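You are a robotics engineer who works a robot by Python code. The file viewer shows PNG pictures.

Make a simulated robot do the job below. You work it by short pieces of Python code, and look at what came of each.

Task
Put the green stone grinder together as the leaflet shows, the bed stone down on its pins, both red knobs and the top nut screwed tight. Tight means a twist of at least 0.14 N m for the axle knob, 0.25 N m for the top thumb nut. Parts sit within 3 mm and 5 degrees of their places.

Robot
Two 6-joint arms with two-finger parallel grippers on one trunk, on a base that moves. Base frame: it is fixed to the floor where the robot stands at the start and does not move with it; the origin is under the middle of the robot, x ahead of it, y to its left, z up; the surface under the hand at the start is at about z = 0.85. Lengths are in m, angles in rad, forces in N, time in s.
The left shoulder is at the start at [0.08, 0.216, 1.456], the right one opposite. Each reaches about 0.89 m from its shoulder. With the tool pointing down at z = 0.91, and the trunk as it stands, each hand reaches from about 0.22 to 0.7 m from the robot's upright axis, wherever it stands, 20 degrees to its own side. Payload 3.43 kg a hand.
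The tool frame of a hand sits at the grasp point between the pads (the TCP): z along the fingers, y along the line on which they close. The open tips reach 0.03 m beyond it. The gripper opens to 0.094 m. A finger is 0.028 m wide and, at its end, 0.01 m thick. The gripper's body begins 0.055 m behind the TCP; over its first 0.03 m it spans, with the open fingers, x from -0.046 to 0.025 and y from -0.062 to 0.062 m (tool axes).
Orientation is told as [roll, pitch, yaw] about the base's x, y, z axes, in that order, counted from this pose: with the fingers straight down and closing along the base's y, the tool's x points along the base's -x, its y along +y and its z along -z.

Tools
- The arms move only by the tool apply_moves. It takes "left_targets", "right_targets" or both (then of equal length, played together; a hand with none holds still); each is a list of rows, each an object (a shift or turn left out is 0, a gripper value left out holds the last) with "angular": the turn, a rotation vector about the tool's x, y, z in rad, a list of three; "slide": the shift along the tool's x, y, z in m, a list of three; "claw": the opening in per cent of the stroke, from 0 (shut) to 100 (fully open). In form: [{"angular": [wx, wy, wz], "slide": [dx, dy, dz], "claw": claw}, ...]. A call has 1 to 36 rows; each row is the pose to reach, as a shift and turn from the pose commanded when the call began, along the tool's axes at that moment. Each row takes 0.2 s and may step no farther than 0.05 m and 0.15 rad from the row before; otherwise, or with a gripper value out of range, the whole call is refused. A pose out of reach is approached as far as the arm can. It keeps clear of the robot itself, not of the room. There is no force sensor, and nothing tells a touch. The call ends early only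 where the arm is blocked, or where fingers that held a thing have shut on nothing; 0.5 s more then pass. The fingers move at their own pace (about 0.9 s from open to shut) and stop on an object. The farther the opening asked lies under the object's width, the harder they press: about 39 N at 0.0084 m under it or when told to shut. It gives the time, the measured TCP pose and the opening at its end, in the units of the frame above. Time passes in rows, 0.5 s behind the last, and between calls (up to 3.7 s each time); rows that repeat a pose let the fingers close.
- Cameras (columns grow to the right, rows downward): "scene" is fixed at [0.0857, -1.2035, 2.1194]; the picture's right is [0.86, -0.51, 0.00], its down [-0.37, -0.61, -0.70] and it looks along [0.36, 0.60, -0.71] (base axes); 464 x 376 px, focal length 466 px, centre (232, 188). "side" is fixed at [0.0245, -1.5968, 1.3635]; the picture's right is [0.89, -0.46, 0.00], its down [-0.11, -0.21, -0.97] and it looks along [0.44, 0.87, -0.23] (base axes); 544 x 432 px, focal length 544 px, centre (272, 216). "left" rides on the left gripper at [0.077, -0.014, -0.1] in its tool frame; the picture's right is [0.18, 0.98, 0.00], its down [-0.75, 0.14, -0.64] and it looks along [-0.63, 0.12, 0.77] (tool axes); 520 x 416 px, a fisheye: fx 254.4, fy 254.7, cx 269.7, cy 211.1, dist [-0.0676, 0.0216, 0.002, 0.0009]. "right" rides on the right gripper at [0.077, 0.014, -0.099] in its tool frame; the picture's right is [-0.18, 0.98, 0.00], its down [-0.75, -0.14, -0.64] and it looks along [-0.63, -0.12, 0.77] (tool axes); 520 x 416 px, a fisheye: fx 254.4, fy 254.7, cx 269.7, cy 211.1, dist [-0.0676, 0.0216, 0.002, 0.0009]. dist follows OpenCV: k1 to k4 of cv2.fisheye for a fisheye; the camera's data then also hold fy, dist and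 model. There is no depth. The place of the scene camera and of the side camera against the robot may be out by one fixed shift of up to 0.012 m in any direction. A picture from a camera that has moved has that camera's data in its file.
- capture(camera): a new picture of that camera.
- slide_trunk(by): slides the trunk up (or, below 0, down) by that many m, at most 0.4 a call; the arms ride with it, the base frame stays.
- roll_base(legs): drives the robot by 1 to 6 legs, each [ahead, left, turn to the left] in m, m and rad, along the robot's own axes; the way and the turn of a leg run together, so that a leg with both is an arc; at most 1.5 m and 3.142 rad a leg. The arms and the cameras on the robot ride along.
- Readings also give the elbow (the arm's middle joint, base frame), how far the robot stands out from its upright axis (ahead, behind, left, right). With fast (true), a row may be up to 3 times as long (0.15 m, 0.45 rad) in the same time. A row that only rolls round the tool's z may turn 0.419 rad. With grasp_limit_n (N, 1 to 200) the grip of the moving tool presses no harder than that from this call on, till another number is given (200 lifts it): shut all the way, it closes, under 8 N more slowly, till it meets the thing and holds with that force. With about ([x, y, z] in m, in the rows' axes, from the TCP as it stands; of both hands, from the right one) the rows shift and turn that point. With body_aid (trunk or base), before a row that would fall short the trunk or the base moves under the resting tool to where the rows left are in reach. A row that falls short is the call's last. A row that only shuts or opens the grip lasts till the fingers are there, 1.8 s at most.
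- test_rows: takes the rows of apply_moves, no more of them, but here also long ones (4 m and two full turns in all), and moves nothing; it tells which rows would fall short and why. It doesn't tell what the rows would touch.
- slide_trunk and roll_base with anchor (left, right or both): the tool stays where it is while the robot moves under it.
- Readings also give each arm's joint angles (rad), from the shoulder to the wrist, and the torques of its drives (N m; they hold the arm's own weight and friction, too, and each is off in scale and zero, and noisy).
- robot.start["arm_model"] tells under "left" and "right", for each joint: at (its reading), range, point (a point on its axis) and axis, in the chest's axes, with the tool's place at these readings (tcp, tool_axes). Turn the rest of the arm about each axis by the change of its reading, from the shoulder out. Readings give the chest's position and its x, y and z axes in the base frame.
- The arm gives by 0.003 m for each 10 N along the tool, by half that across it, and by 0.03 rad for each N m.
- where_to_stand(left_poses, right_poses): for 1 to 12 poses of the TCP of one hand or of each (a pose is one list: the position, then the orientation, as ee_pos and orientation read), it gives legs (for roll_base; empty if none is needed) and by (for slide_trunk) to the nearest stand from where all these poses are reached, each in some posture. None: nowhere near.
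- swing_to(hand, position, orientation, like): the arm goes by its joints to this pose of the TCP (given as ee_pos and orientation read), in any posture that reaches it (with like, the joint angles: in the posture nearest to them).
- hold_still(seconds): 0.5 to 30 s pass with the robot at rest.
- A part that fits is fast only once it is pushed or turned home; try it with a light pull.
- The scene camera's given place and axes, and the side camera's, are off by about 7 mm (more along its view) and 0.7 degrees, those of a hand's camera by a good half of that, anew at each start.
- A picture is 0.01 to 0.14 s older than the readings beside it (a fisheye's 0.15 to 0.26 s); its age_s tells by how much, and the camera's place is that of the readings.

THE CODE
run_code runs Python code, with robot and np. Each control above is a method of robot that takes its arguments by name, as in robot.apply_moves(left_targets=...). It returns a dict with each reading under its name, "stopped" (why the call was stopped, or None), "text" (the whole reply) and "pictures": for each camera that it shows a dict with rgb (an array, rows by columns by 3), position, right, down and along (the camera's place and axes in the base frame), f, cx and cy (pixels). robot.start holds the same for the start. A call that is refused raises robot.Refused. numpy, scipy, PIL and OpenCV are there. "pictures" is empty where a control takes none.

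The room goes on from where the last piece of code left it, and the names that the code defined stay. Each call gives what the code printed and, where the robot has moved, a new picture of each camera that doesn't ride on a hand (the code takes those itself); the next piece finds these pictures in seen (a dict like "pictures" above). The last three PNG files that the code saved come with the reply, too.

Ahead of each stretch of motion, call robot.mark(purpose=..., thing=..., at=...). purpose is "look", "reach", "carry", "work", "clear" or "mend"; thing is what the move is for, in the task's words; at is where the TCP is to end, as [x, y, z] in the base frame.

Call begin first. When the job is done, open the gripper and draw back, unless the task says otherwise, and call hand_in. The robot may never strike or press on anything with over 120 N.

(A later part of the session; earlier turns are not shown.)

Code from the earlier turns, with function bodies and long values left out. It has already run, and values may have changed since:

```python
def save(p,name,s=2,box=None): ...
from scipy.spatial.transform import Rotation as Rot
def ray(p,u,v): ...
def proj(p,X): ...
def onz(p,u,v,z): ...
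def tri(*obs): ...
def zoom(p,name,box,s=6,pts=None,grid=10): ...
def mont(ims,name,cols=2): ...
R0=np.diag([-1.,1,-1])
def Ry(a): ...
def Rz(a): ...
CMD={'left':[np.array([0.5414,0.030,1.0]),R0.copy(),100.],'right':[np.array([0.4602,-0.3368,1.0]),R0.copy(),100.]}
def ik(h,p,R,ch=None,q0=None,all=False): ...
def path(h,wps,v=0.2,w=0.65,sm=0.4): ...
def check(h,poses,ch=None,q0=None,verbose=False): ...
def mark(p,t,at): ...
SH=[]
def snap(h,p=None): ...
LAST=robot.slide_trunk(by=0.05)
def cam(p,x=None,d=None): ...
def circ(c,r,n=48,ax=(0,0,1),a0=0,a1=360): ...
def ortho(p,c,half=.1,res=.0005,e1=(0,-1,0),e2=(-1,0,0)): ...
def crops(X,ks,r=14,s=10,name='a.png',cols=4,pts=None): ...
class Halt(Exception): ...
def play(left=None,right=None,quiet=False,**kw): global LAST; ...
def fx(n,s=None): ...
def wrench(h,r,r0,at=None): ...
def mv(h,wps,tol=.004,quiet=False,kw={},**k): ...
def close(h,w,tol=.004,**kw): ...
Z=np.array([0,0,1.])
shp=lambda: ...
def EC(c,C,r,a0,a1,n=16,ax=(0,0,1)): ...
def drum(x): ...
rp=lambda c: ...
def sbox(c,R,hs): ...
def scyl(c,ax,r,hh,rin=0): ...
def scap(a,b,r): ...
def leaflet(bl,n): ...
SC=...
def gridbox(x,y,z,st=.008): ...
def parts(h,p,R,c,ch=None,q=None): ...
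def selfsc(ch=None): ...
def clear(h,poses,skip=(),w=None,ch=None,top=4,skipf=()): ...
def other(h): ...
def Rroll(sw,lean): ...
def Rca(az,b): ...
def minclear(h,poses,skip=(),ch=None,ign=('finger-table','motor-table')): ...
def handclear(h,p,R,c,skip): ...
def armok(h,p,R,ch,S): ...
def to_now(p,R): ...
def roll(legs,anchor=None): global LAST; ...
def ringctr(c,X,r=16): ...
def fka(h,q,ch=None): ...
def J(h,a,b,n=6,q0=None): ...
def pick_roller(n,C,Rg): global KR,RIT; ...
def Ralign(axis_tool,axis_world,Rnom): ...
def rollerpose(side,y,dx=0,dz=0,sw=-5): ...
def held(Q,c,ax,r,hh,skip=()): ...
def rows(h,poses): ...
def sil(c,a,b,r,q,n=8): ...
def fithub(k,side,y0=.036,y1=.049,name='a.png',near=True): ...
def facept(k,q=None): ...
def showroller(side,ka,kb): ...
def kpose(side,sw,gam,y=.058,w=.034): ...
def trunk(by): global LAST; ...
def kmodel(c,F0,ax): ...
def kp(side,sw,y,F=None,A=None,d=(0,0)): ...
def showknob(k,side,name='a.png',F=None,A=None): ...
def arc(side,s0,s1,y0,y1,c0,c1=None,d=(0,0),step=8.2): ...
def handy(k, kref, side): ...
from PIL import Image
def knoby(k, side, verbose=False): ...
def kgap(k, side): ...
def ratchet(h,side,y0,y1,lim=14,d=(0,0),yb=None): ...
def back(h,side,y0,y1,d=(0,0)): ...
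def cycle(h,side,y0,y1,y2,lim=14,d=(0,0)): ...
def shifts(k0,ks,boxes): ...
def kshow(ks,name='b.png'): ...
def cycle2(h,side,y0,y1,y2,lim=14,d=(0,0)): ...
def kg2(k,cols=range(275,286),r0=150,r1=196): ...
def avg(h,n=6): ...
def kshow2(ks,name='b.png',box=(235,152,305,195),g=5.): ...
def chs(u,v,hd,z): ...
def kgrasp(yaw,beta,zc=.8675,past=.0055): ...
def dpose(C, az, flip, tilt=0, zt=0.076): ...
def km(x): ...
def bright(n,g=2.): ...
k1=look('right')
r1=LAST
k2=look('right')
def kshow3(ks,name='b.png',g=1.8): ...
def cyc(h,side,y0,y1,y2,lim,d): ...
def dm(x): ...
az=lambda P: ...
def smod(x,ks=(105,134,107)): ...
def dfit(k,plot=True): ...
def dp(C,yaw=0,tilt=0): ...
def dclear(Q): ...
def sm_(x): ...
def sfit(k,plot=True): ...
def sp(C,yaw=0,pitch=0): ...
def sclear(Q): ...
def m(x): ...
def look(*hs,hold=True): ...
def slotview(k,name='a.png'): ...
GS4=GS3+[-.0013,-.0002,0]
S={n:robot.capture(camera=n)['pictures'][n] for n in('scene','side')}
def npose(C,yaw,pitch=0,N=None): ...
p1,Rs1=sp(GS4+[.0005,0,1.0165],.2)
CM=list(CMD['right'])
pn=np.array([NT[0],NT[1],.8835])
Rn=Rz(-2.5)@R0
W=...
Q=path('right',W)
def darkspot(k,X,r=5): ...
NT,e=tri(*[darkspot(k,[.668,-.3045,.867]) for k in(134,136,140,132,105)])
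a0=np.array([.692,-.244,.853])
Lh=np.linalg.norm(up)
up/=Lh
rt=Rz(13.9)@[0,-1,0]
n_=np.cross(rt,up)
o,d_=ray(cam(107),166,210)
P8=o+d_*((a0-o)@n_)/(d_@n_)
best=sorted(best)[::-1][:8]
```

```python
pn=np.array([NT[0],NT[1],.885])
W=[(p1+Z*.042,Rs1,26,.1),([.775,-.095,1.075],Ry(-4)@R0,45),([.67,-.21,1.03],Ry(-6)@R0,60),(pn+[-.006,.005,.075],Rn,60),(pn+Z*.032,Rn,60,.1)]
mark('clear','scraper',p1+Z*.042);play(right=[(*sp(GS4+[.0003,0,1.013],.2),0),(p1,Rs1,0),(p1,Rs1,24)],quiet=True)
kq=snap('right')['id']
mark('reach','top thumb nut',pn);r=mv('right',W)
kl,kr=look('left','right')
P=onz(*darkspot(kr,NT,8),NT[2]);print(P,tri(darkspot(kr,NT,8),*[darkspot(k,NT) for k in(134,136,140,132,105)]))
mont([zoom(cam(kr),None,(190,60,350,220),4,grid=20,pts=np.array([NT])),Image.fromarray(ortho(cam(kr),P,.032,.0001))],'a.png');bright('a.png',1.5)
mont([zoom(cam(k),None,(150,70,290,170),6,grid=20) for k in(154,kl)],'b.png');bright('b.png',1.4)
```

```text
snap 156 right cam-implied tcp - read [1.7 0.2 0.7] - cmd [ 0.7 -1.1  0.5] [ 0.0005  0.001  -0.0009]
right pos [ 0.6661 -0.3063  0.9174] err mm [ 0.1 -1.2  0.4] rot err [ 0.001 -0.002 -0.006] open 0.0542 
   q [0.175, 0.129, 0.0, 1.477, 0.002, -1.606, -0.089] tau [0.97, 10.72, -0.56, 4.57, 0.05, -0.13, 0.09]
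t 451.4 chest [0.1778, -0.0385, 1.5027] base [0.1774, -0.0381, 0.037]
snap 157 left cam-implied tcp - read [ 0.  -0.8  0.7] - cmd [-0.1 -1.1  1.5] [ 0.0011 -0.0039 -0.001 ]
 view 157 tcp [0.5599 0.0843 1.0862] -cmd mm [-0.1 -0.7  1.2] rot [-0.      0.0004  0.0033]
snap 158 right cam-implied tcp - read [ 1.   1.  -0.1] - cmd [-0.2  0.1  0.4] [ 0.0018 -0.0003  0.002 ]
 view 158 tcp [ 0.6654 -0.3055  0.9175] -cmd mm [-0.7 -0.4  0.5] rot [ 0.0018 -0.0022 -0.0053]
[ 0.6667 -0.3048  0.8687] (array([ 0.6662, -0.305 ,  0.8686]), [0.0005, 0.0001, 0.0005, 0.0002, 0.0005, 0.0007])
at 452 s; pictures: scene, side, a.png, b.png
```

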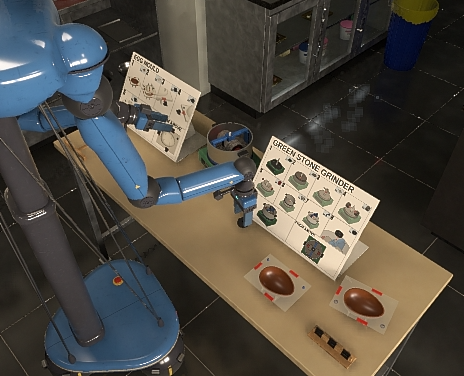

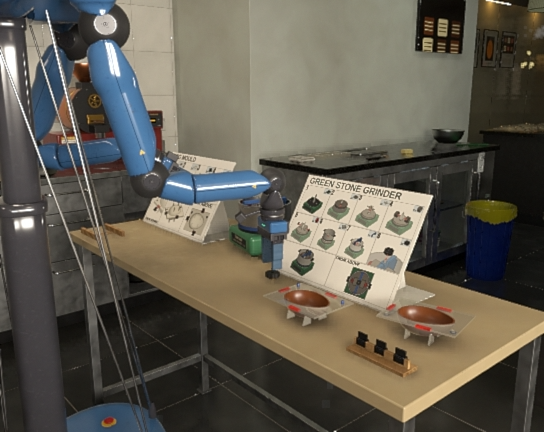

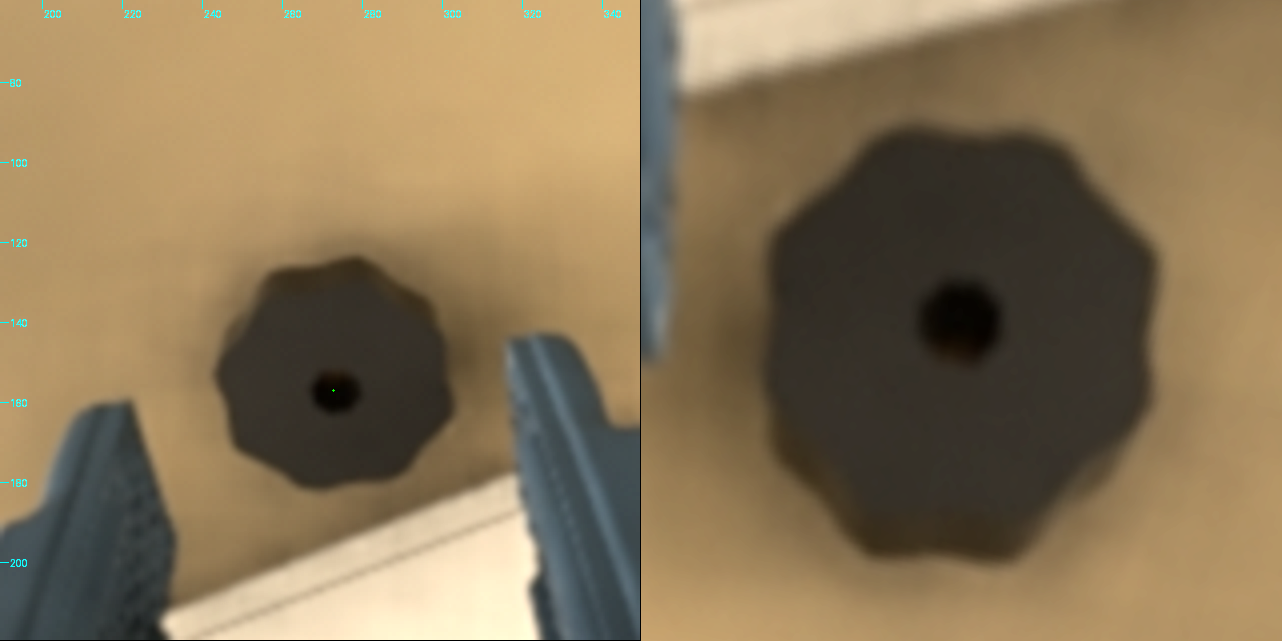

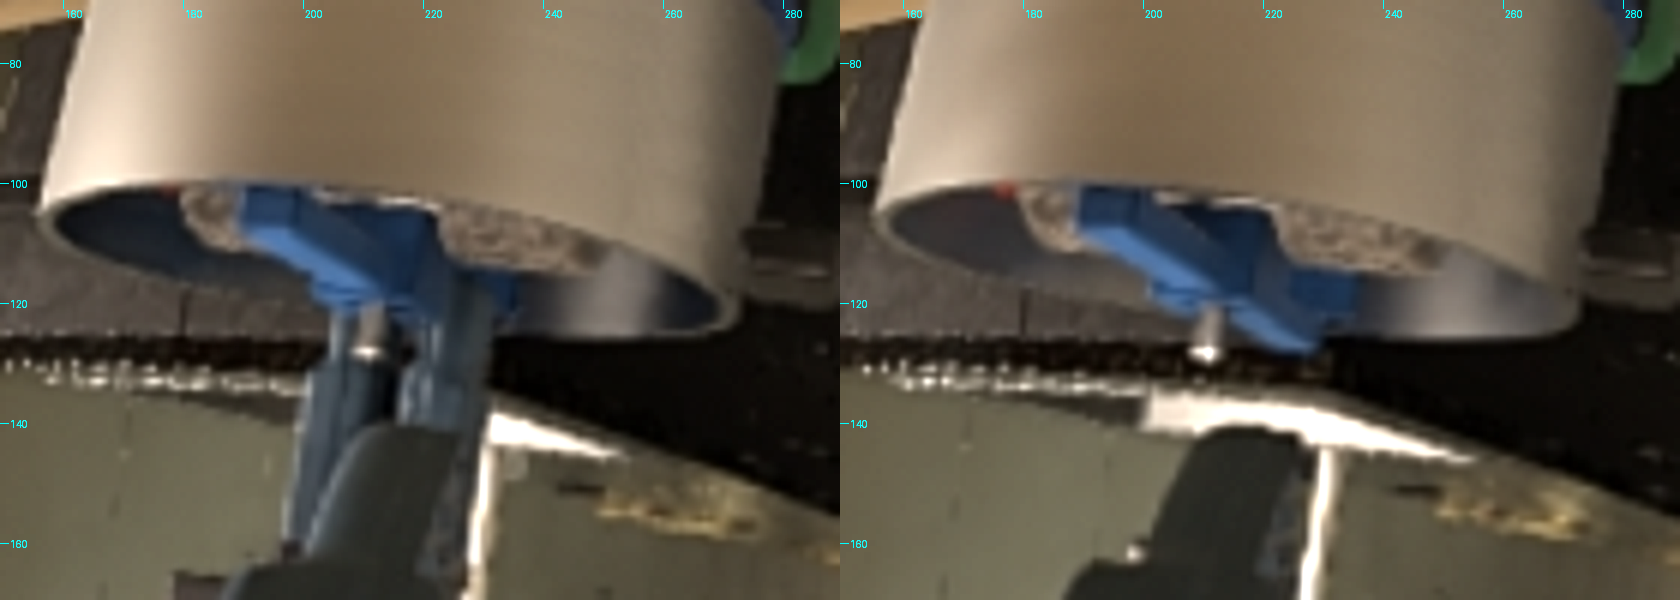

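```python
pn=pn+[.0009,.0005,0];mark('reach','top thumb nut',pn)
r=mv('right',[(pn,Rn,54,.06)],quiet=True)
r=close('right',.038)
kr=snap('right')['id'];SH[kr]['rgb']=avg('right').astype(np.uint8);t,R=cam(kr)['T'];kN=kr
P=onz(*darkspot(kr,NT,10),NT[2]);NTt=R.T@(P-t);NA=R.T@Z;print(P,NTt,NA)
mont([zoom(cam(kr),None,(190,80,350,240),4,grid=20,pts=np.array([P])),Image.fromarray(ortho(cam(kr),P,.032,.0001))],'a.png');bright('a.png',1.8)
```

```text
right pos [ 0.6665 -0.3062  0.8859] err mm [-0.4 -1.6  0.9] rot err [ 0.001 -0.    -0.006] open 0.0362 
   q [0.173, 0.147, 0.0, 1.354, 0.002, -1.501, -0.089] tau [1.15, 11.01, -0.65, 4.88, 0.12, -0.08, 0.14]
t 454.3 chest [0.1777, -0.0384, 1.5027] base [0.1775, -0.0381, 0.037]
snap 159 right cam-implied tcp - read [ 0.2  1.3 -0.4] - cmd [-0.2 -0.3  0.5] [ 0.0012 -0.0007  0.0017]
[ 0.6663 -0.3052  0.8687] [0.0003 0.0003 0.017 ] [-0.0003  0.0016 -1.    ]
at 454 s; pictures: scene, side, a.png
```

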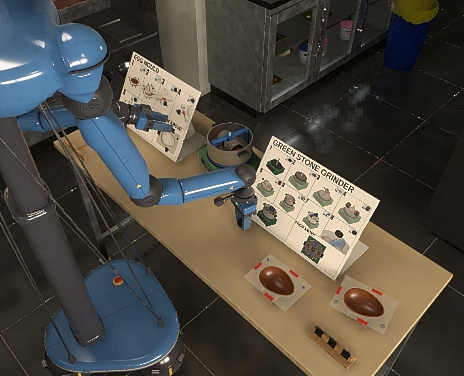

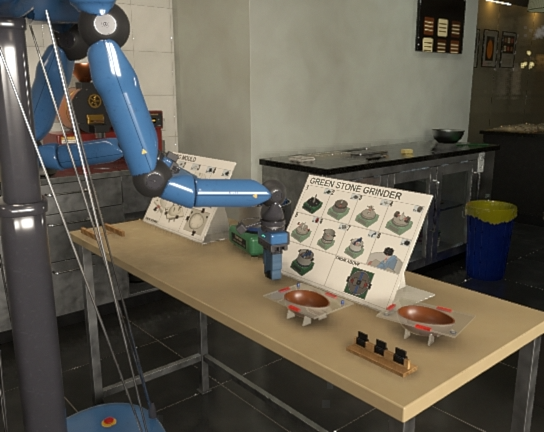

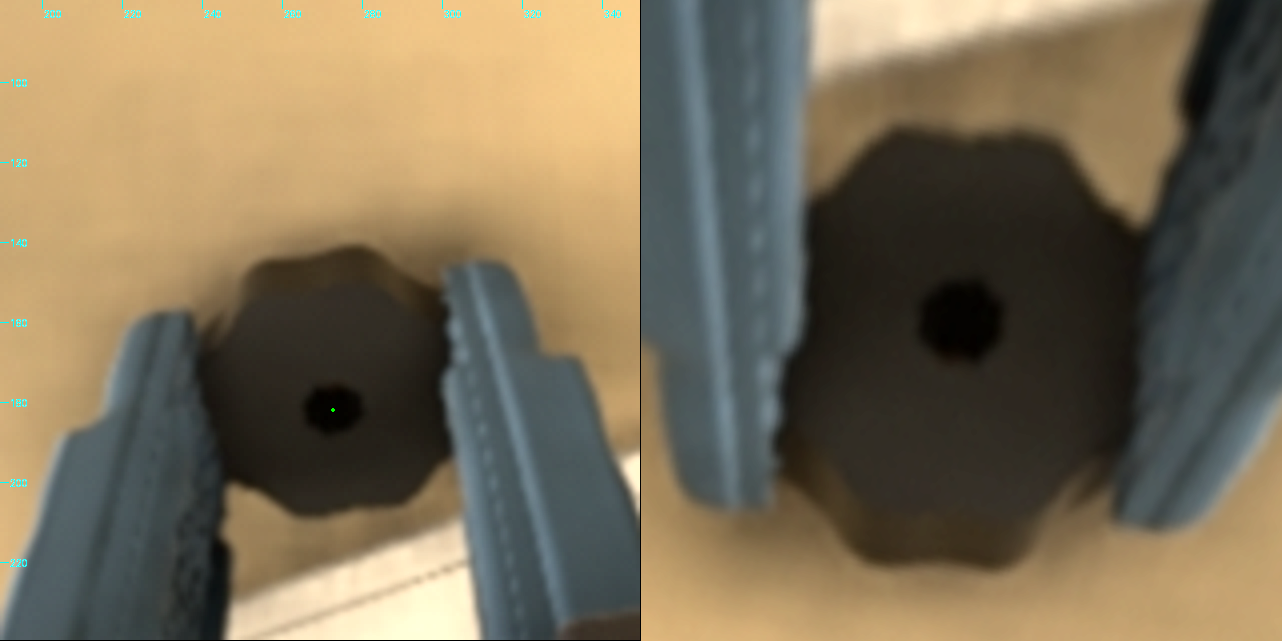

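```python
SC.pop('nut',None);NB=NTt+[0,0,.0187];GN=np.array([.7787,-.0253,0])
W=[(pn+[-.003,.002,.04],Rn,0,.12),([.665,-.21,1.02],Ry(-5)@Rz(25)@R0,0),([.735,-.10,1.092],Ry(-6)@Rz(60)@R0,0),(*npose(GN+Z*1.07,90),0,.15)]
Q=path('right',W);other('right');print(len(Q),check('right',Q),clear('right',Q,w=.036,top=7),'|',held(Q[1:],NTt+[0,0,.009],Z,.021,.009))
```

```text
17 (np.float64(0.059), np.float64(0.1), array([-0.3775,  0.6541,  0.    ,  1.2627, -0.    , -1.9168, -1.1565])) finger-table 11@0, finger-gl 19@0, finger-glfoot 19@0, finger-glrib0 32@0, motor-gl 35@0, finger-drum 40@9, motor-glrib0 40@0 | table 22@0, gl 26@0, glfoot 27@0, glrib0 31@0, drum 35@8
at 454 s; pictures: none, as the robot has not moved
```

```python
mark('carry','top thumb nut',npose(GN+Z*1.022,180)[0]);r=mv('right',W)
kr=look('right');t,R=cam(kr)['T'];print('boss',t+R@NB)
def blk(C,z=1.0168): return np.array([[C[0]+a*.0135,C[1]+b*.0131,z] for a in(-1,1) for b in(-1,1)]+[[C[0]+a,C[1]+b*.007,z-.003] for a in(-.06,-.04,-.02,.02,.04,.06) for b in(-1,1)])
zoom(cam(kr),'a.png',(200,90,340,220),8,grid=10,pts=np.vstack([circ(GN+Z*1.029,.003,8),blk(GN),[t+R@NTt]]));bright('a.png',1.4);save(SH[kr],'b.png',2)
```

```text
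right pos [ 0.7796 -0.0263  1.1057] err mm [ 0.6 -1.3 -0. ] rot err [0.002 0.    0.   ] open 0.0362 
   q [-0.375, 0.653, 0.0, 1.264, 0.002, -1.918, -1.159] tau [1.69, 19.72, -0.58, 5.44, -0.08, -0.29, 0.09]
t 458.2 chest [0.1778, -0.0386, 1.5027] base [0.1774, -0.0381, 0.037]
snap 160 right cam-implied tcp - read [ 1.3 -0.9 -0. ] - cmd [ 1.8 -2.6  0.2] [0.0006 0.0013 0.0004]
 view 160 tcp [ 0.7802 -0.0271  1.1059] -cmd mm [ 1.2 -2.1  0.2] rot [0.0023 0.0006 0.0004]
boss [ 0.7798 -0.0273  1.0702]
at 459 s; pictures: scene, side, a.png, b.png
```

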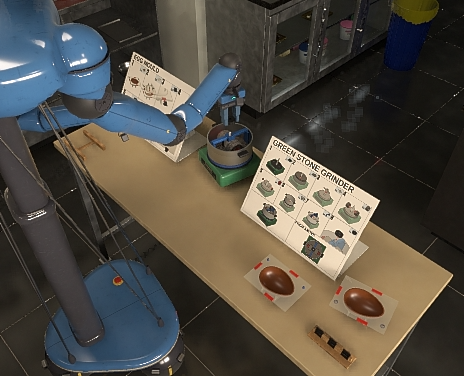

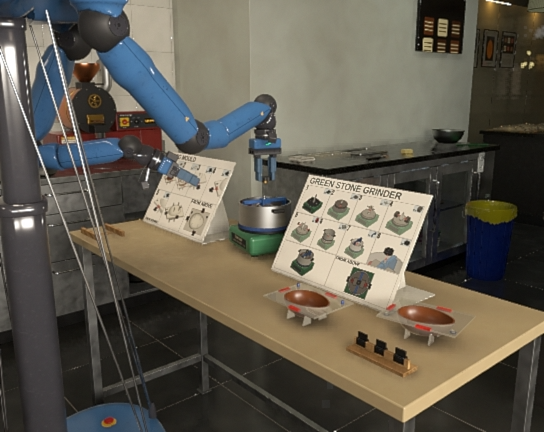

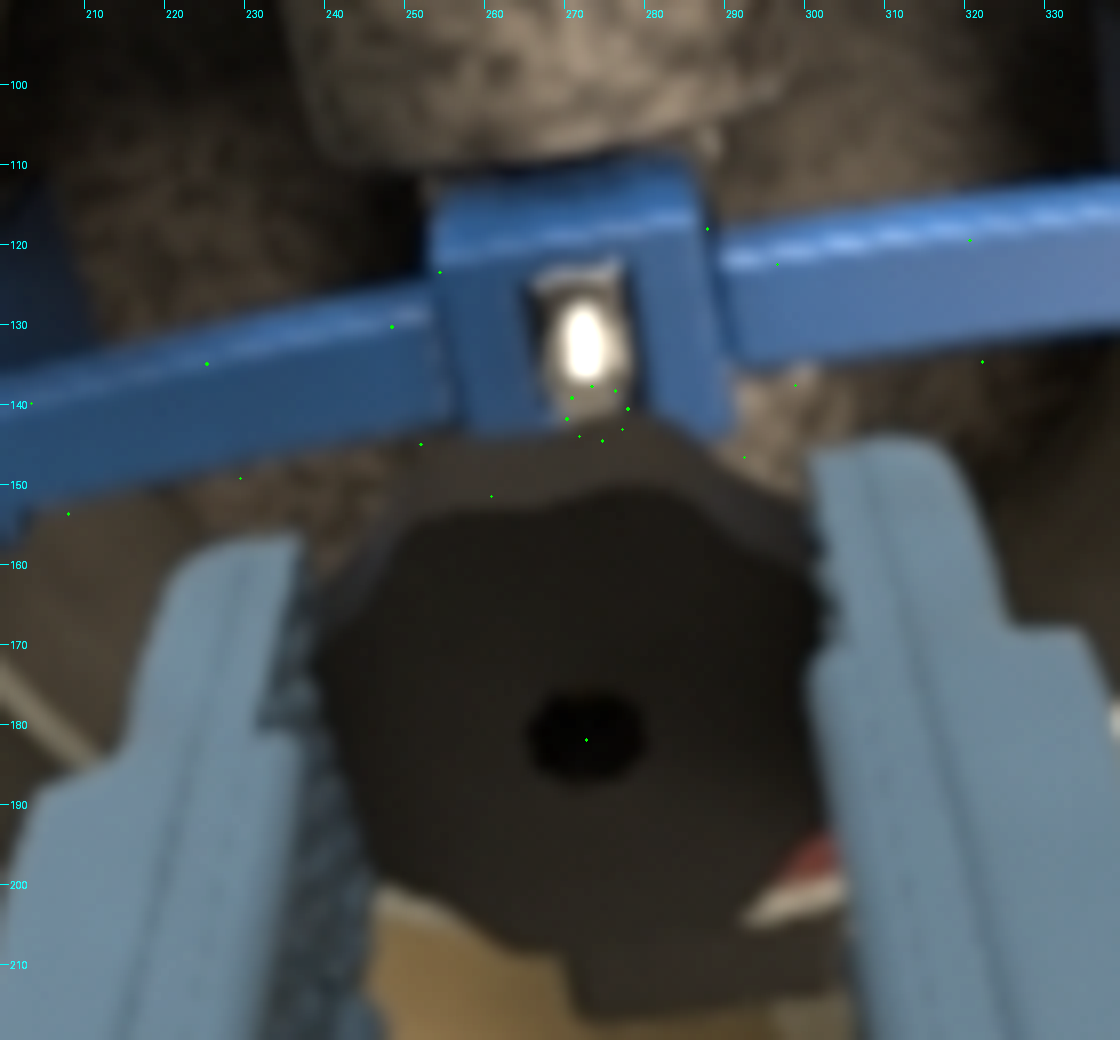

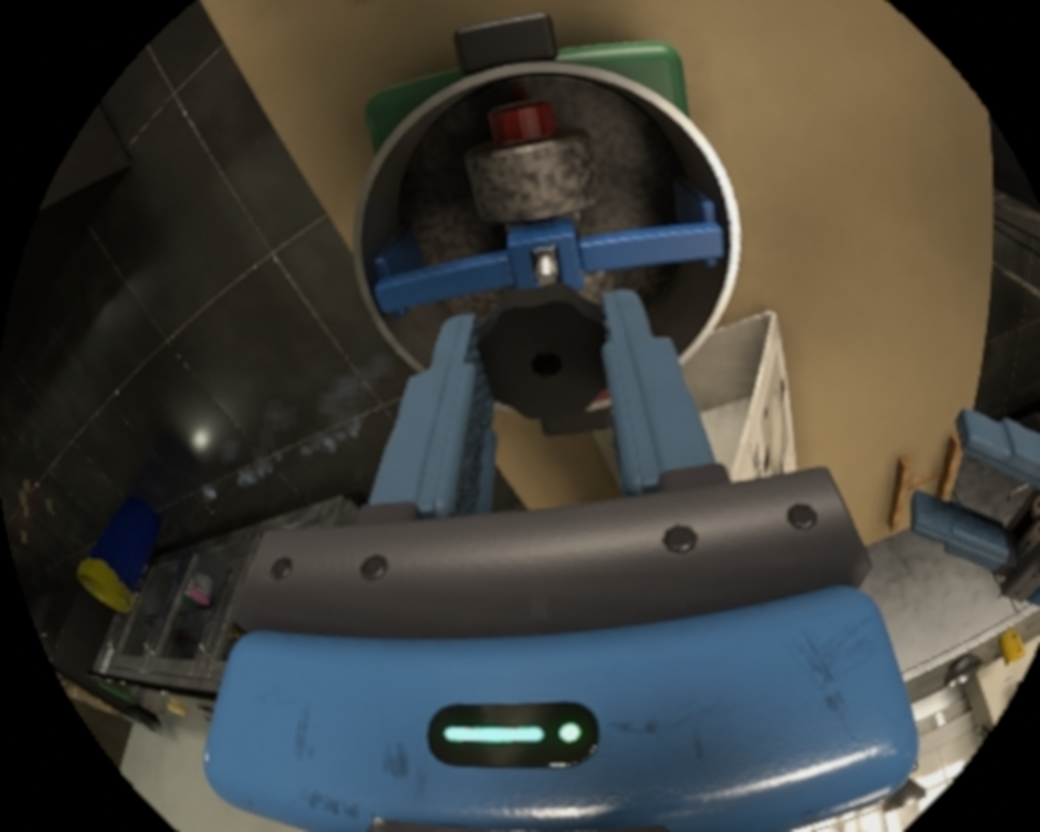

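```python
GN2=GN+[-.0002,.0003,0]
r=mv('right',[(*npose(GN2+Z*1.05,135),0),(*npose(GN2+Z*1.034,180),0)],w=.7)
kl,kr=look('left','right');t,R=cam(kr)['T'];B=t+R@NB;print('boss',B);rfree=LAST
zoom(cam(kr),'a.png',(200,90,340,250),7,grid=10,pts=np.vstack([blk(B),[t+R@NTt]]));bright('a.png',1.4)
zoom(cam(kl),'b.png',(180,105,240,160),16,grid=10);bright('b.png',1.6)
```

```text
right pos [ 0.7779 -0.0261  1.0701] err mm [-0.3 -1.4  0.4] rot err [-0.002 -0.002 -0.007] open 0.0362 
   q [-0.377, 0.627, 0.0, 1.199, -0.002, -1.824, -2.721] tau [0.93, 19.31, -0.98, 5.16, -0.03, -0.05, 0.18]
t 461.9 chest [0.178, -0.0383, 1.5027] base [0.1775, -0.0381, 0.037]
snap 161 left cam-implied tcp - read [-0.1 -0.7  0.7] - cmd [-0.1 -0.9  1.5] [ 0.0011 -0.0039 -0.001 ]
 view 161 tcp [0.56   0.0844 1.0862] -cmd mm [-0.  -0.6  1.2] rot [-0.0001  0.0004  0.0033]
snap 162 right cam-implied tcp - read [ 2.  -0.2  1.4] - cmd [ 1.5 -1.5  1.8] [ 0.0008  0.0022 -0.0007]
 view 162 tcp [ 0.7787 -0.0261  1.0708] -cmd mm [ 0.5 -1.4  1.1] rot [-0.0016 -0.0009 -0.0069]
boss [ 0.779  -0.0264  1.0351]
at 462 s; pictures: scene, side, a.png, b.png
```

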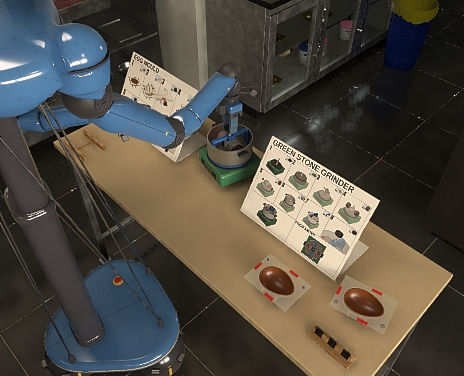

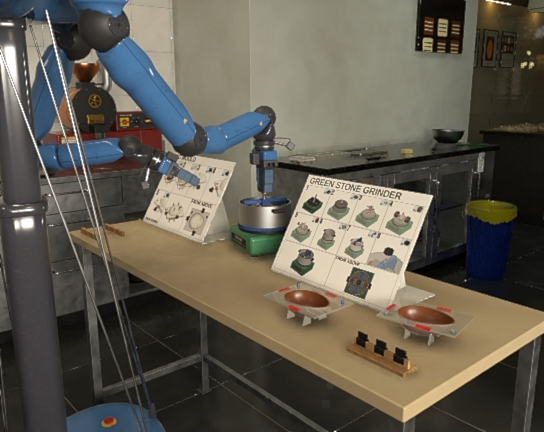

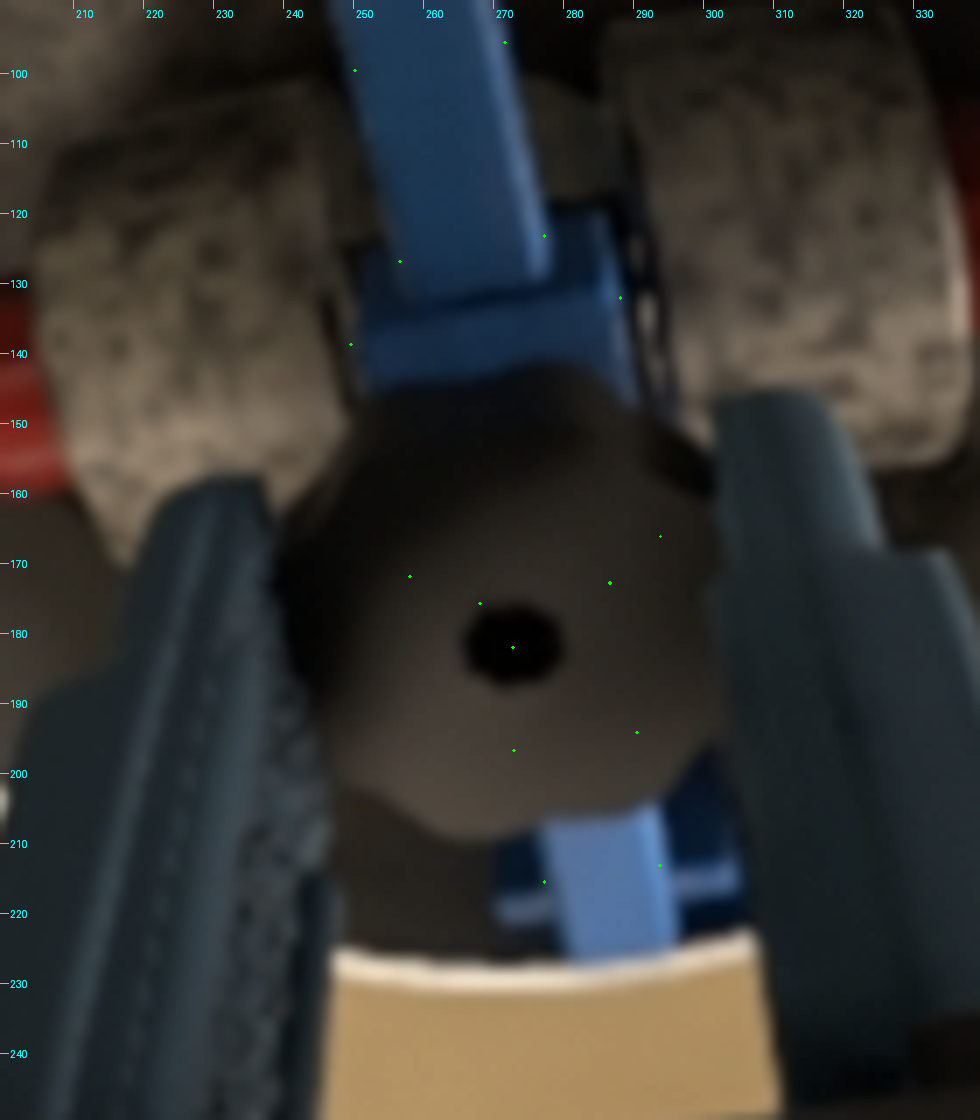

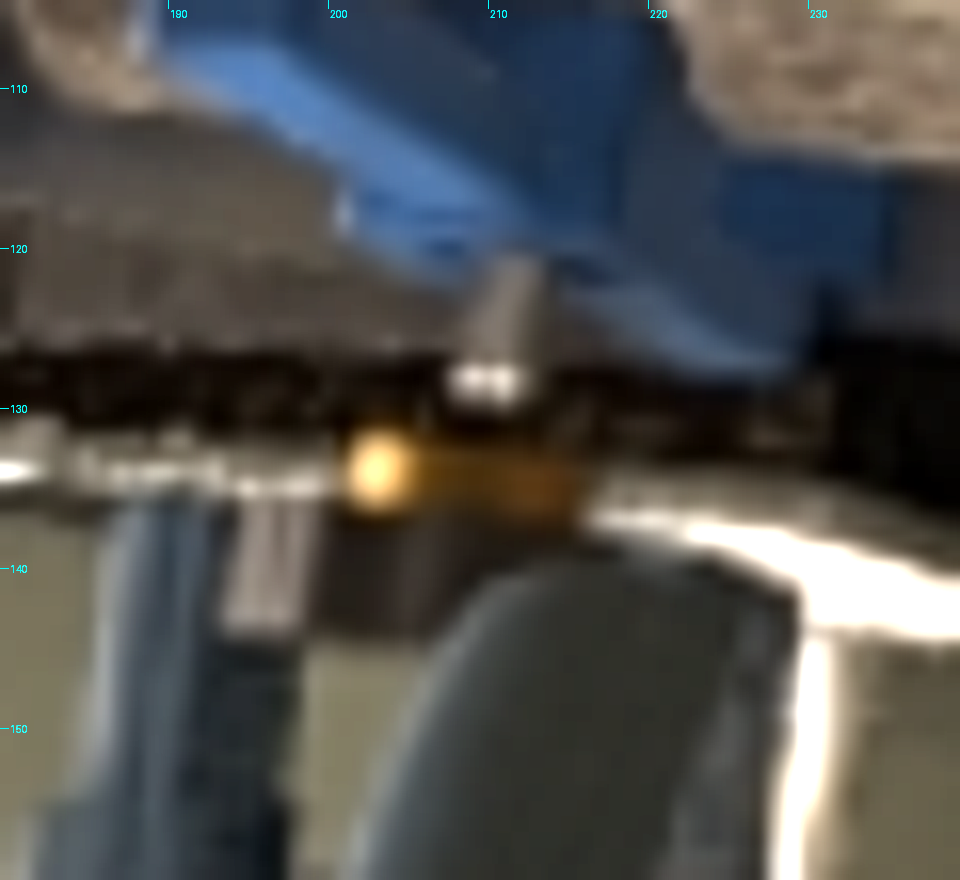

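```python
r=mv('right',[(*npose(GN2+Z*1.0195,180),0,.02)],tol=.012)
kl,kr=look('left','right');t,R=cam(kr)['T'];B=t+R@NB;print('boss',B,wrench('right',LAST,rfree))
zoom(cam(kr),'a.png',(200,90,340,250),5,grid=10,pts=np.vstack([blk(B),[t+R@NTt]]));bright('a.png',1.4)
zoom(cam(kl),'b.png',(180,105,240,160),12,grid=10);bright('b.png',1.6)
```

```text
right pos [ 0.7788 -0.0265  1.0564] err mm [ 0.6 -1.8  1.2] rot err [-0.003 -0.004  0.002] open 0.0362 
   q [-0.379, 0.621, 0.0, 1.164, -0.003, -1.782, -2.728] tau [0.05, 16.73, -1.12, 3.35, 0.33, -1.27, 0.2]
t 463.9 chest [0.1783, -0.0385, 1.5027] base [0.1776, -0.0381, 0.037]
snap 163 left cam-implied tcp - read [-0.1 -0.7  0.7] - cmd [ 0.3 -1.   1.3] [ 0.0011 -0.0034 -0.001 ]
 view 163 tcp [0.5604 0.0844 1.0859] -cmd mm [ 0.4 -0.6  0.9] rot [-0.0001  0.0006  0.0033]
snap 164 right cam-implied tcp - read [2.7 0.4 1.6] - cmd [ 3.3 -1.4  2.8] [ 0.0005 -0.0019  0.0003]
 view 164 tcp [ 0.7801 -0.0263  1.0572] -cmd mm [ 1.9 -1.6  2. ] rot [-0.0027 -0.0049  0.0017]
boss [ 0.7806 -0.0267  1.0215] (array([ 4.6399, -0.5509,  2.9502]), array([-0.0576,  0.1469, -0.0405]))
at 464 s; pictures: scene, side, a.png, b.png
```

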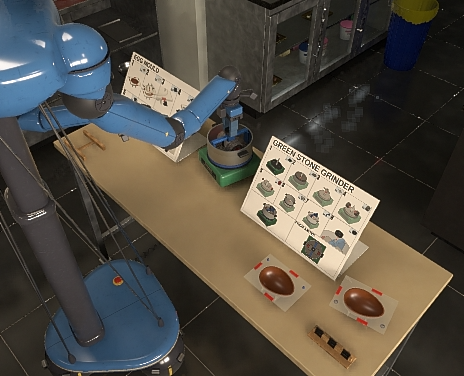

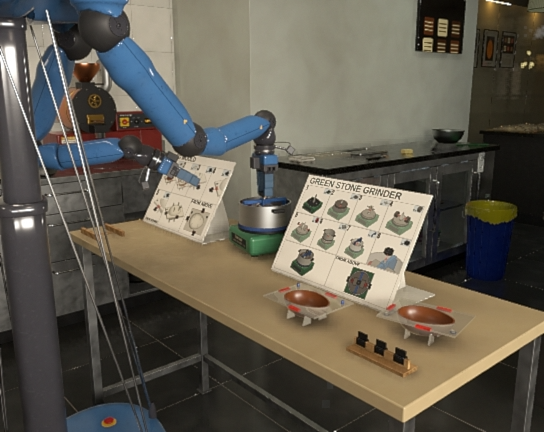

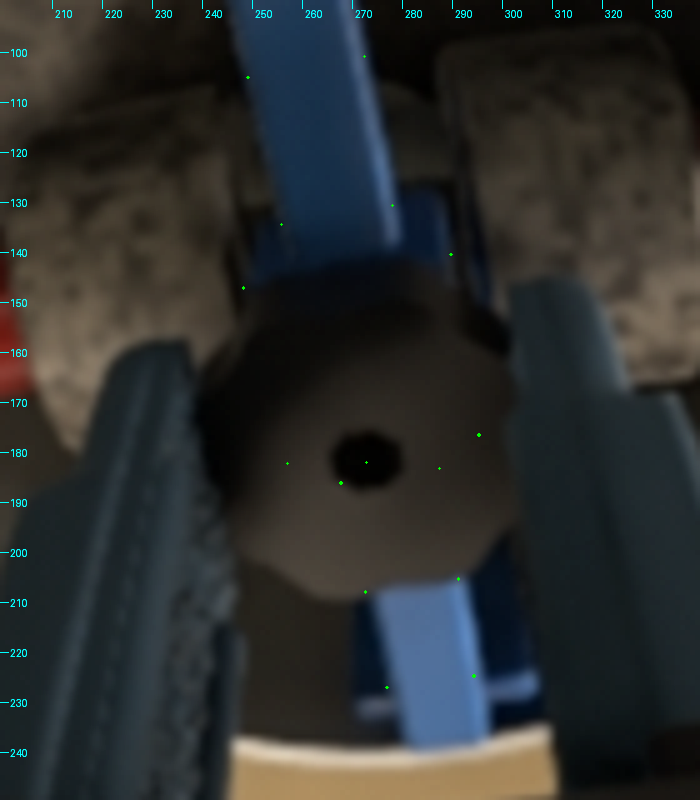

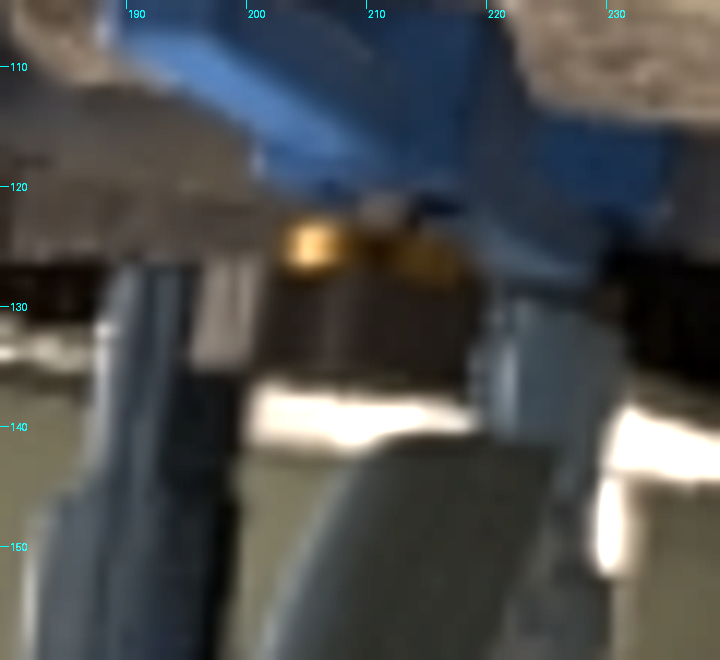

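```python
PN=CMD['right'][0]+[.0009,-.0003,-.0007]
def spin(p,y0,y1,c,step=22.5):
    n=int(np.ceil(abs(y1-y0)/step-1e-6))+1;wt=np.r_[.5,np.ones(n-2),.5] if n>2 else np.ones(n);f=np.cumsum(wt)/wt.sum()
    return [(p,Rz(y0+(y1-y0)*t)@R0,c) for t in f]
mark('work','top thumb nut',PN)
r=play(right=[(PN,Rz(180)@R0,0)]+spin(PN,180,-135,0));r1=r
k1=look('right',hold=False)
r=play(right=[(PN+Z*.003,Rz(-135)@R0,0),(PN+Z*.005,Rz(-135)@R0,0)])
kl,k2=look('left','right',hold=False);print(wrench('right',r,r1))
mont([zoom(cam(k),None,(140,20,400,260),3,grid=20) for k in(k1,k2)],'a.png')
shifts(k1,[k2],(('A',(200,60,260,130)),('B',(290,40,360,120))))
zoom(cam(kl),'b.png',(180,105,240,160),12,grid=10);bright('b.png',1.6)
```

```text
Traceback (most recent call last):
  File "code166", line 6, in <module>
    r=play(right=[(PN,Rz(180)@R0,0)]+spin(PN,180,-135,0));r1=r
  File "code26", line 14, in play
    if 'every row is in reach' not in t: raise Halt(t)
                                         ^^^^^^^^^^^^^
Halt: right hand would fall short: row 15, 16 (row 15: joint 6 at its end (1 is at the shoulder); short by 0.001 m and 0.698 rad; another posture of the arm reaches the last pose; with body_aid the robot looks for a place from which the rows are in reach)
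at 464 s; pictures: scene, side
```

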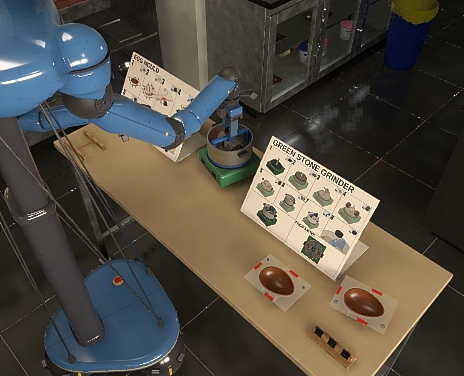

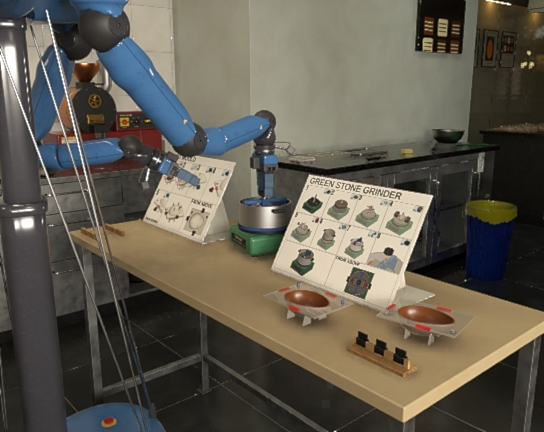

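```python
def rows(h,poses):
    p0,Rr,_=CMD[h];out=[];prev=np.zeros(3)
    for p,R,c in poses:
        w=Rot.from_matrix(Rr.T@R).as_rotvec();n=np.linalg.norm(w)
        if n>1e-6: w=min((w,w*(1-2*np.pi/n)),key=lambda v:np.linalg.norm(v-prev))
        prev=w;out.append(dict(slide=[round(float(x),7) for x in Rr.T@(p-p0)],angular=[round(float(x),7) for x in w],claw=float(np.clip(c,0,100))))
    return out
r=play(right=[(PN,Rz(180)@R0,0)]+spin(PN,180,-135,0));r1=r
k1=look('right',hold=False)
r=play(right=[(PN+Z*.003,Rz(-135)@R0,0),(PN+Z*.005,Rz(-135)@R0,0)])
kl,k2=look('left','right',hold=False);print(wrench('right',r,r1))
mont([zoom(cam(k),None,(140,20,400,260),3,grid=20) for k in(k1,k2)],'a.png')
shifts(k1,[k2],(('A',(200,60,260,130)),('B',(290,40,360,120))))
zoom(cam(kl),'b.png',(180,105,240,160),12,grid=10);bright('b.png',1.6)
```

```text
right pos [ 0.7796 -0.0258  1.055 ] err mm [ 0.5 -0.8  0.5] rot err [ 0.005 -0.006 -0.003] open 0.0362 
   q [-0.377, 0.621, 0.0, 1.161, 0.002, -1.777, 2.775] tau [1.78, 16.63, -0.55, 4.25, -0.15, -0.44, 0.27]
t 467.9 chest [0.1778, -0.0379, 1.5027] base [0.1775, -0.0381, 0.037]
snap 165 right cam-implied tcp - read [1.4 1.3 1.1] - cmd [1.9 0.5 1.6] [-0.0029  0.003  -0.0019]
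 view 165 tcp [ 0.7803 -0.0252  1.0555] -cmd mm [ 1.2 -0.2  1. ] rot [ 0.0035 -0.0049 -0.0038]
right pos [ 0.7796 -0.0258  1.0551] err mm [ 0.5 -0.8 -4.4] rot err [ 0.005 -0.004 -0.003] open 0.0362 
   q [-0.377, 0.62, 0.0, 1.169, 0.002, -1.782, 2.775] tau [2.4, 21.76, -0.56, 7.05, -0.29, -0.91, 0.1]
t 468.4 chest [0.1806, -0.0368, 1.5028] base [0.1775, -0.0381, 0.037]
snap 166 left cam-implied tcp - read [-0.2 -1.6 -0.3] - cmd [ 0.9 -1.   0.3] [ 0.0001 -0.0002 -0.004 ]
 view 166 tcp [0.561  0.0848 1.0854] -cmd mm [ 1.  -0.2  0.4] rot [-0.0011  0.0023  0.0029]
snap 167 right cam-implied tcp - read [1.4 1.3 1.1] - cmd [ 1.9  0.5 -3.4] [-0.0031  0.0013 -0.0016]
 view 167 tcp [ 0.7803 -0.0251  1.0556] -cmd mm [ 1.2 -0.1 -3.9] rot [ 0.0034 -0.0029 -0.0036]
(array([ -0.133 ,   1.4824, -10.2317]), array([ 0.059 , -0.3946, -0.1714]))
A [[-4.25, 4.5]]
B [[-8.25, -4.5]]
at 468 s; pictures: scene, side, a.png, b.png
```

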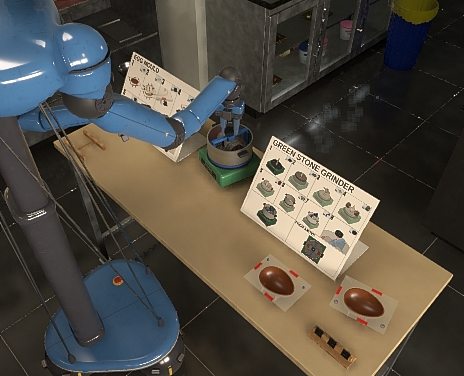

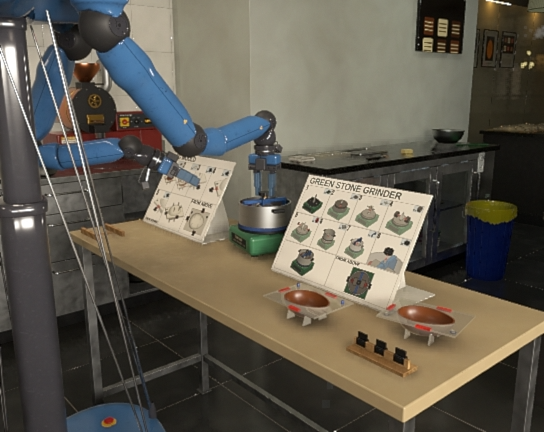

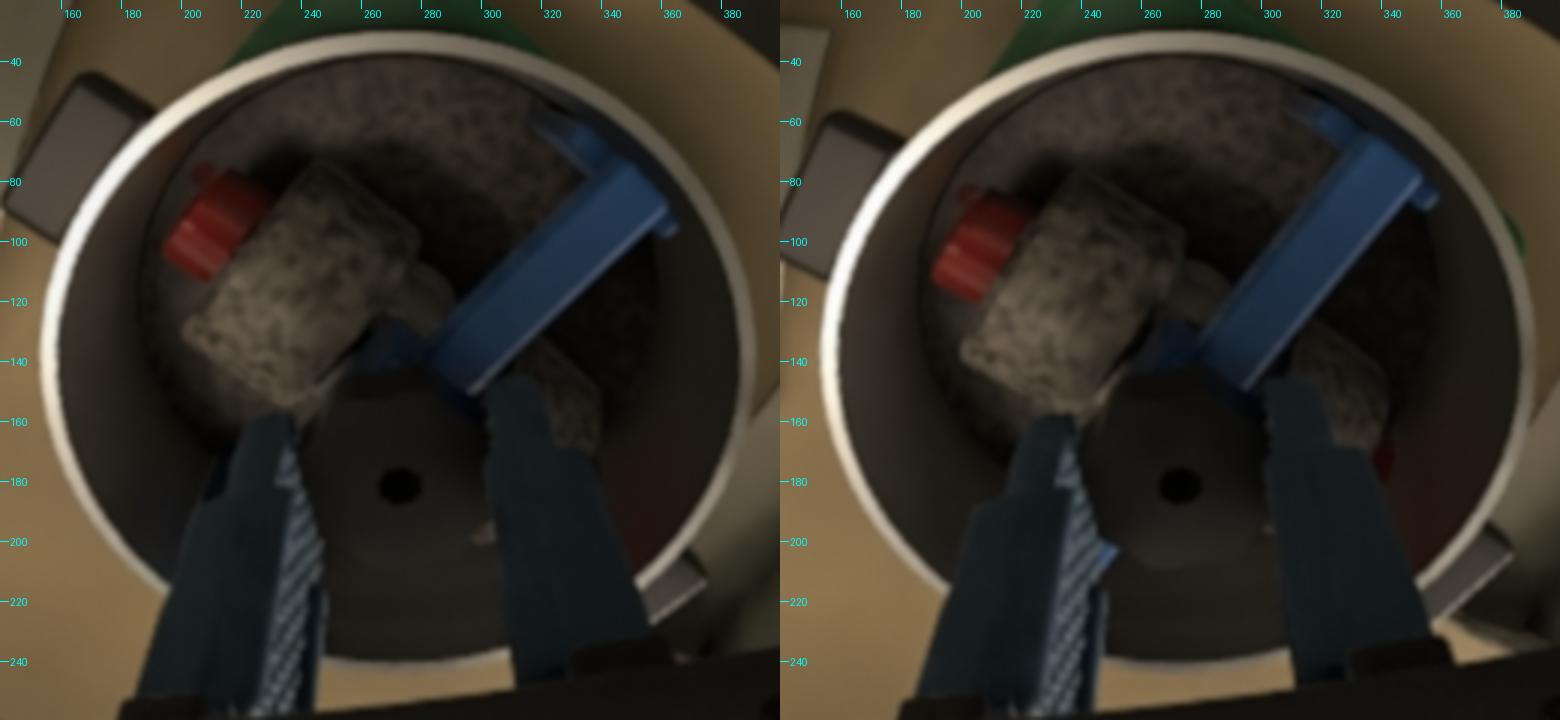

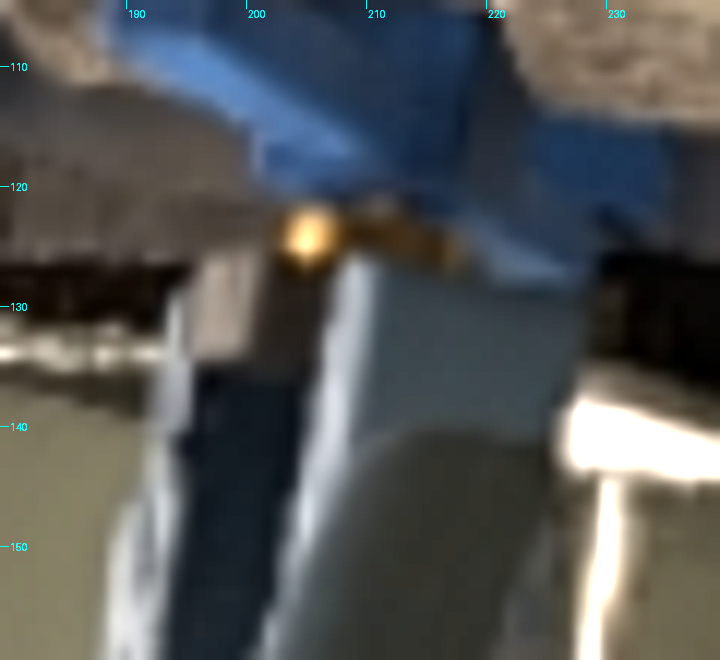

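```python
def nutstroke(z0,z1,y_from,y_to=-135,lim=10,y_start=180):
    pa=np.r_[PN[:2],z0];pb=np.r_[PN[:2],z1]
    Q=([(pa,Rz(y_from)@R0,0)] if abs(CMD['right'][0][2]-z0)>1e-5 else [])+[(pa,Rz(y_from)@R0,54)]+spin(pa,y_from,y_start,54)+[(pa,Rz(y_start)@R0,54),(pa,Rz(y_start)@R0,0),(pb,Rz(y_start)@R0,0)]
    mark('work','top thumb nut',pb);ra=play(right=Q,grasp_limit_n=lim,quiet=True);print('grip',ra['right_opening'],ra['right_ee_pos'],ra['right_joint torques'])
    if abs(ra['right_opening']-.038)>.003: raise Halt('width')
    return play(right=spin(pb,y_start,y_to,0))
r=nutstroke(1.0548,1.0538,-135)
kl,k2=look('left','right',hold=False)
zoom(cam(k2),'a.png',(140,20,400,260),3,grid=20)
zoom(cam(kl),'b.png',(180,105,240,160),12,grid=10);bright('b.png',1.6)
```

```text
grip 0.0366 [0.7792, -0.026, 1.0548] [1.07, 18.92, -0.96, 4.22, 0.03, 0.15, 0.11]
right pos [ 0.7785 -0.0264  1.0545] err mm [-0.6 -1.4  0.7] rot err [-0.001 -0.003 -0.007] open 0.0366 
   q [-0.379, 0.623, 0.0, 1.154, -0.002, -1.777, 2.775] tau [1.42, 19.12, -0.37, 5.57, -0.09, -0.05, 0.21]
t 477.6 chest [0.1782, -0.0387, 1.5031] base [0.1774, -0.0381, 0.037]
snap 168 left cam-implied tcp - read [ 0.3 -0.5 -0. ] - cmd [ 0.3 -1.1  0.5] [-0.0013 -0.0019 -0.001 ]
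 view 168 tcp [0.5601 0.0841 1.0855] -cmd mm [ 0.1 -0.9  0.5] rot [-0.0013  0.0014  0.0033]
snap 169 right cam-implied tcp - read [2.4 0.7 0.5] - cmd [ 1.8 -0.7  1.2] [-0.0038  0.0047  0.0008]
 view 169 tcp [ 0.7797 -0.026   1.0548] -cmd mm [ 0.6 -1.   1. ] rot [-0.0033 -0.0005 -0.0064]
at 478 s; pictures: scene, side, a.png, b.png
```

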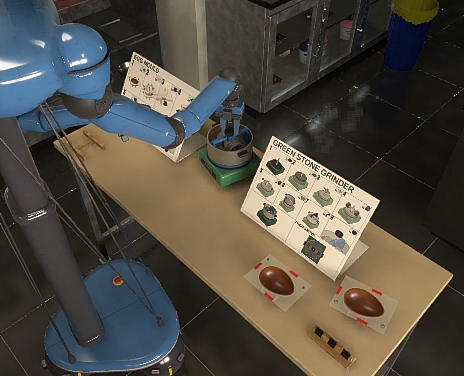

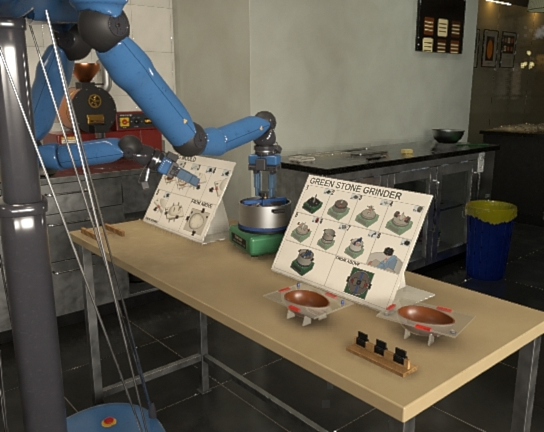

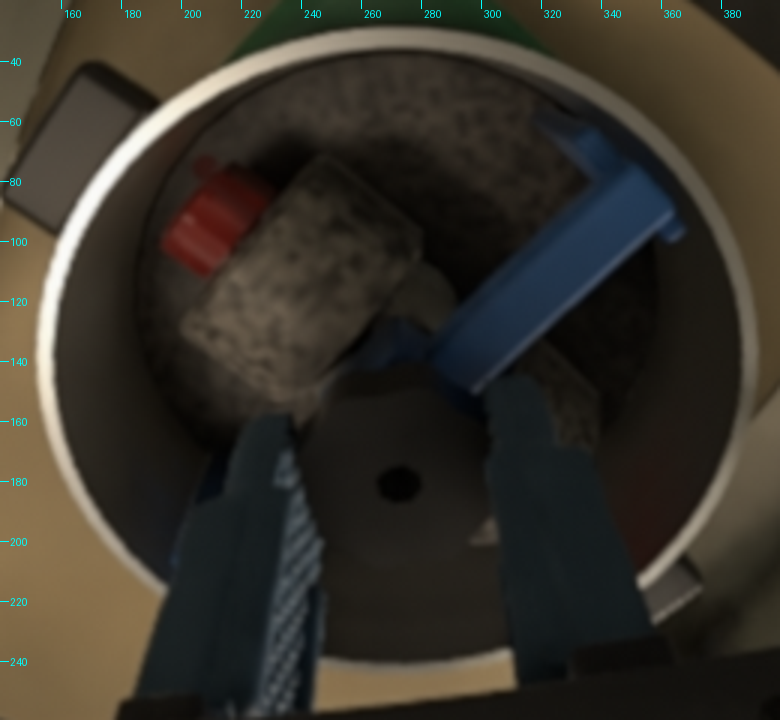

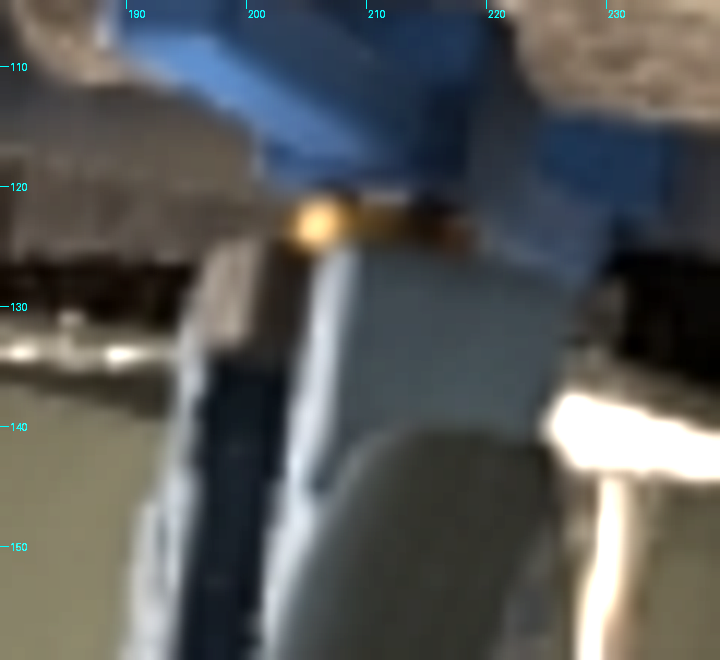

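```python
r=nutstroke(1.0538,1.0528,-135)
kl,k2=look('left','right',hold=False)
zoom(cam(k2),'a.png',(140,20,400,260),3,grid=20)
zoom(cam(kl),'b.png',(180,105,240,160),12,grid=10);bright('b.png',1.6)
```

```text
grip 0.0366 [0.7781, -0.0262, 1.0549] [1.5, 18.43, -0.8, 4.15, 0.04, 0.15, 0.12]
right pos [ 0.7794 -0.0266  1.0537] err mm [ 0.3 -1.6  0.9] rot err [-0.001 -0.001 -0.004] open 0.0366 
   q [-0.377, 0.623, 0.0, 1.152, 0.0, -1.775, 2.775] tau [1.26, 19.44, -1.29, 4.62, 0.03, -0.18, 0.13]
t 486.9 chest [0.1781, -0.0387, 1.5031] base [0.1774, -0.0381, 0.037]
snap 170 left cam-implied tcp - read [ 0.3 -0.5 -0.1] - cmd [ 0.2 -1.1  0.5] [-0.0013 -0.002  -0.0009]
 view 170 tcp [0.56   0.0841 1.0855] -cmd mm [ 0.  -0.9  0.5] rot [-0.0013  0.0014  0.0034]
snap 171 right cam-implied tcp - read [1.2 0.4 0.8] - cmd [ 1.5 -1.2  1.7] [-0.0002  0.0026 -0.0015]
 view 171 tcp [ 0.78   -0.0264  1.0541] -cmd mm [ 0.9 -1.4  1.3] rot [-0.0008  0.0006 -0.0046]
at 487 s; pictures: scene, side, a.png, b.png
```

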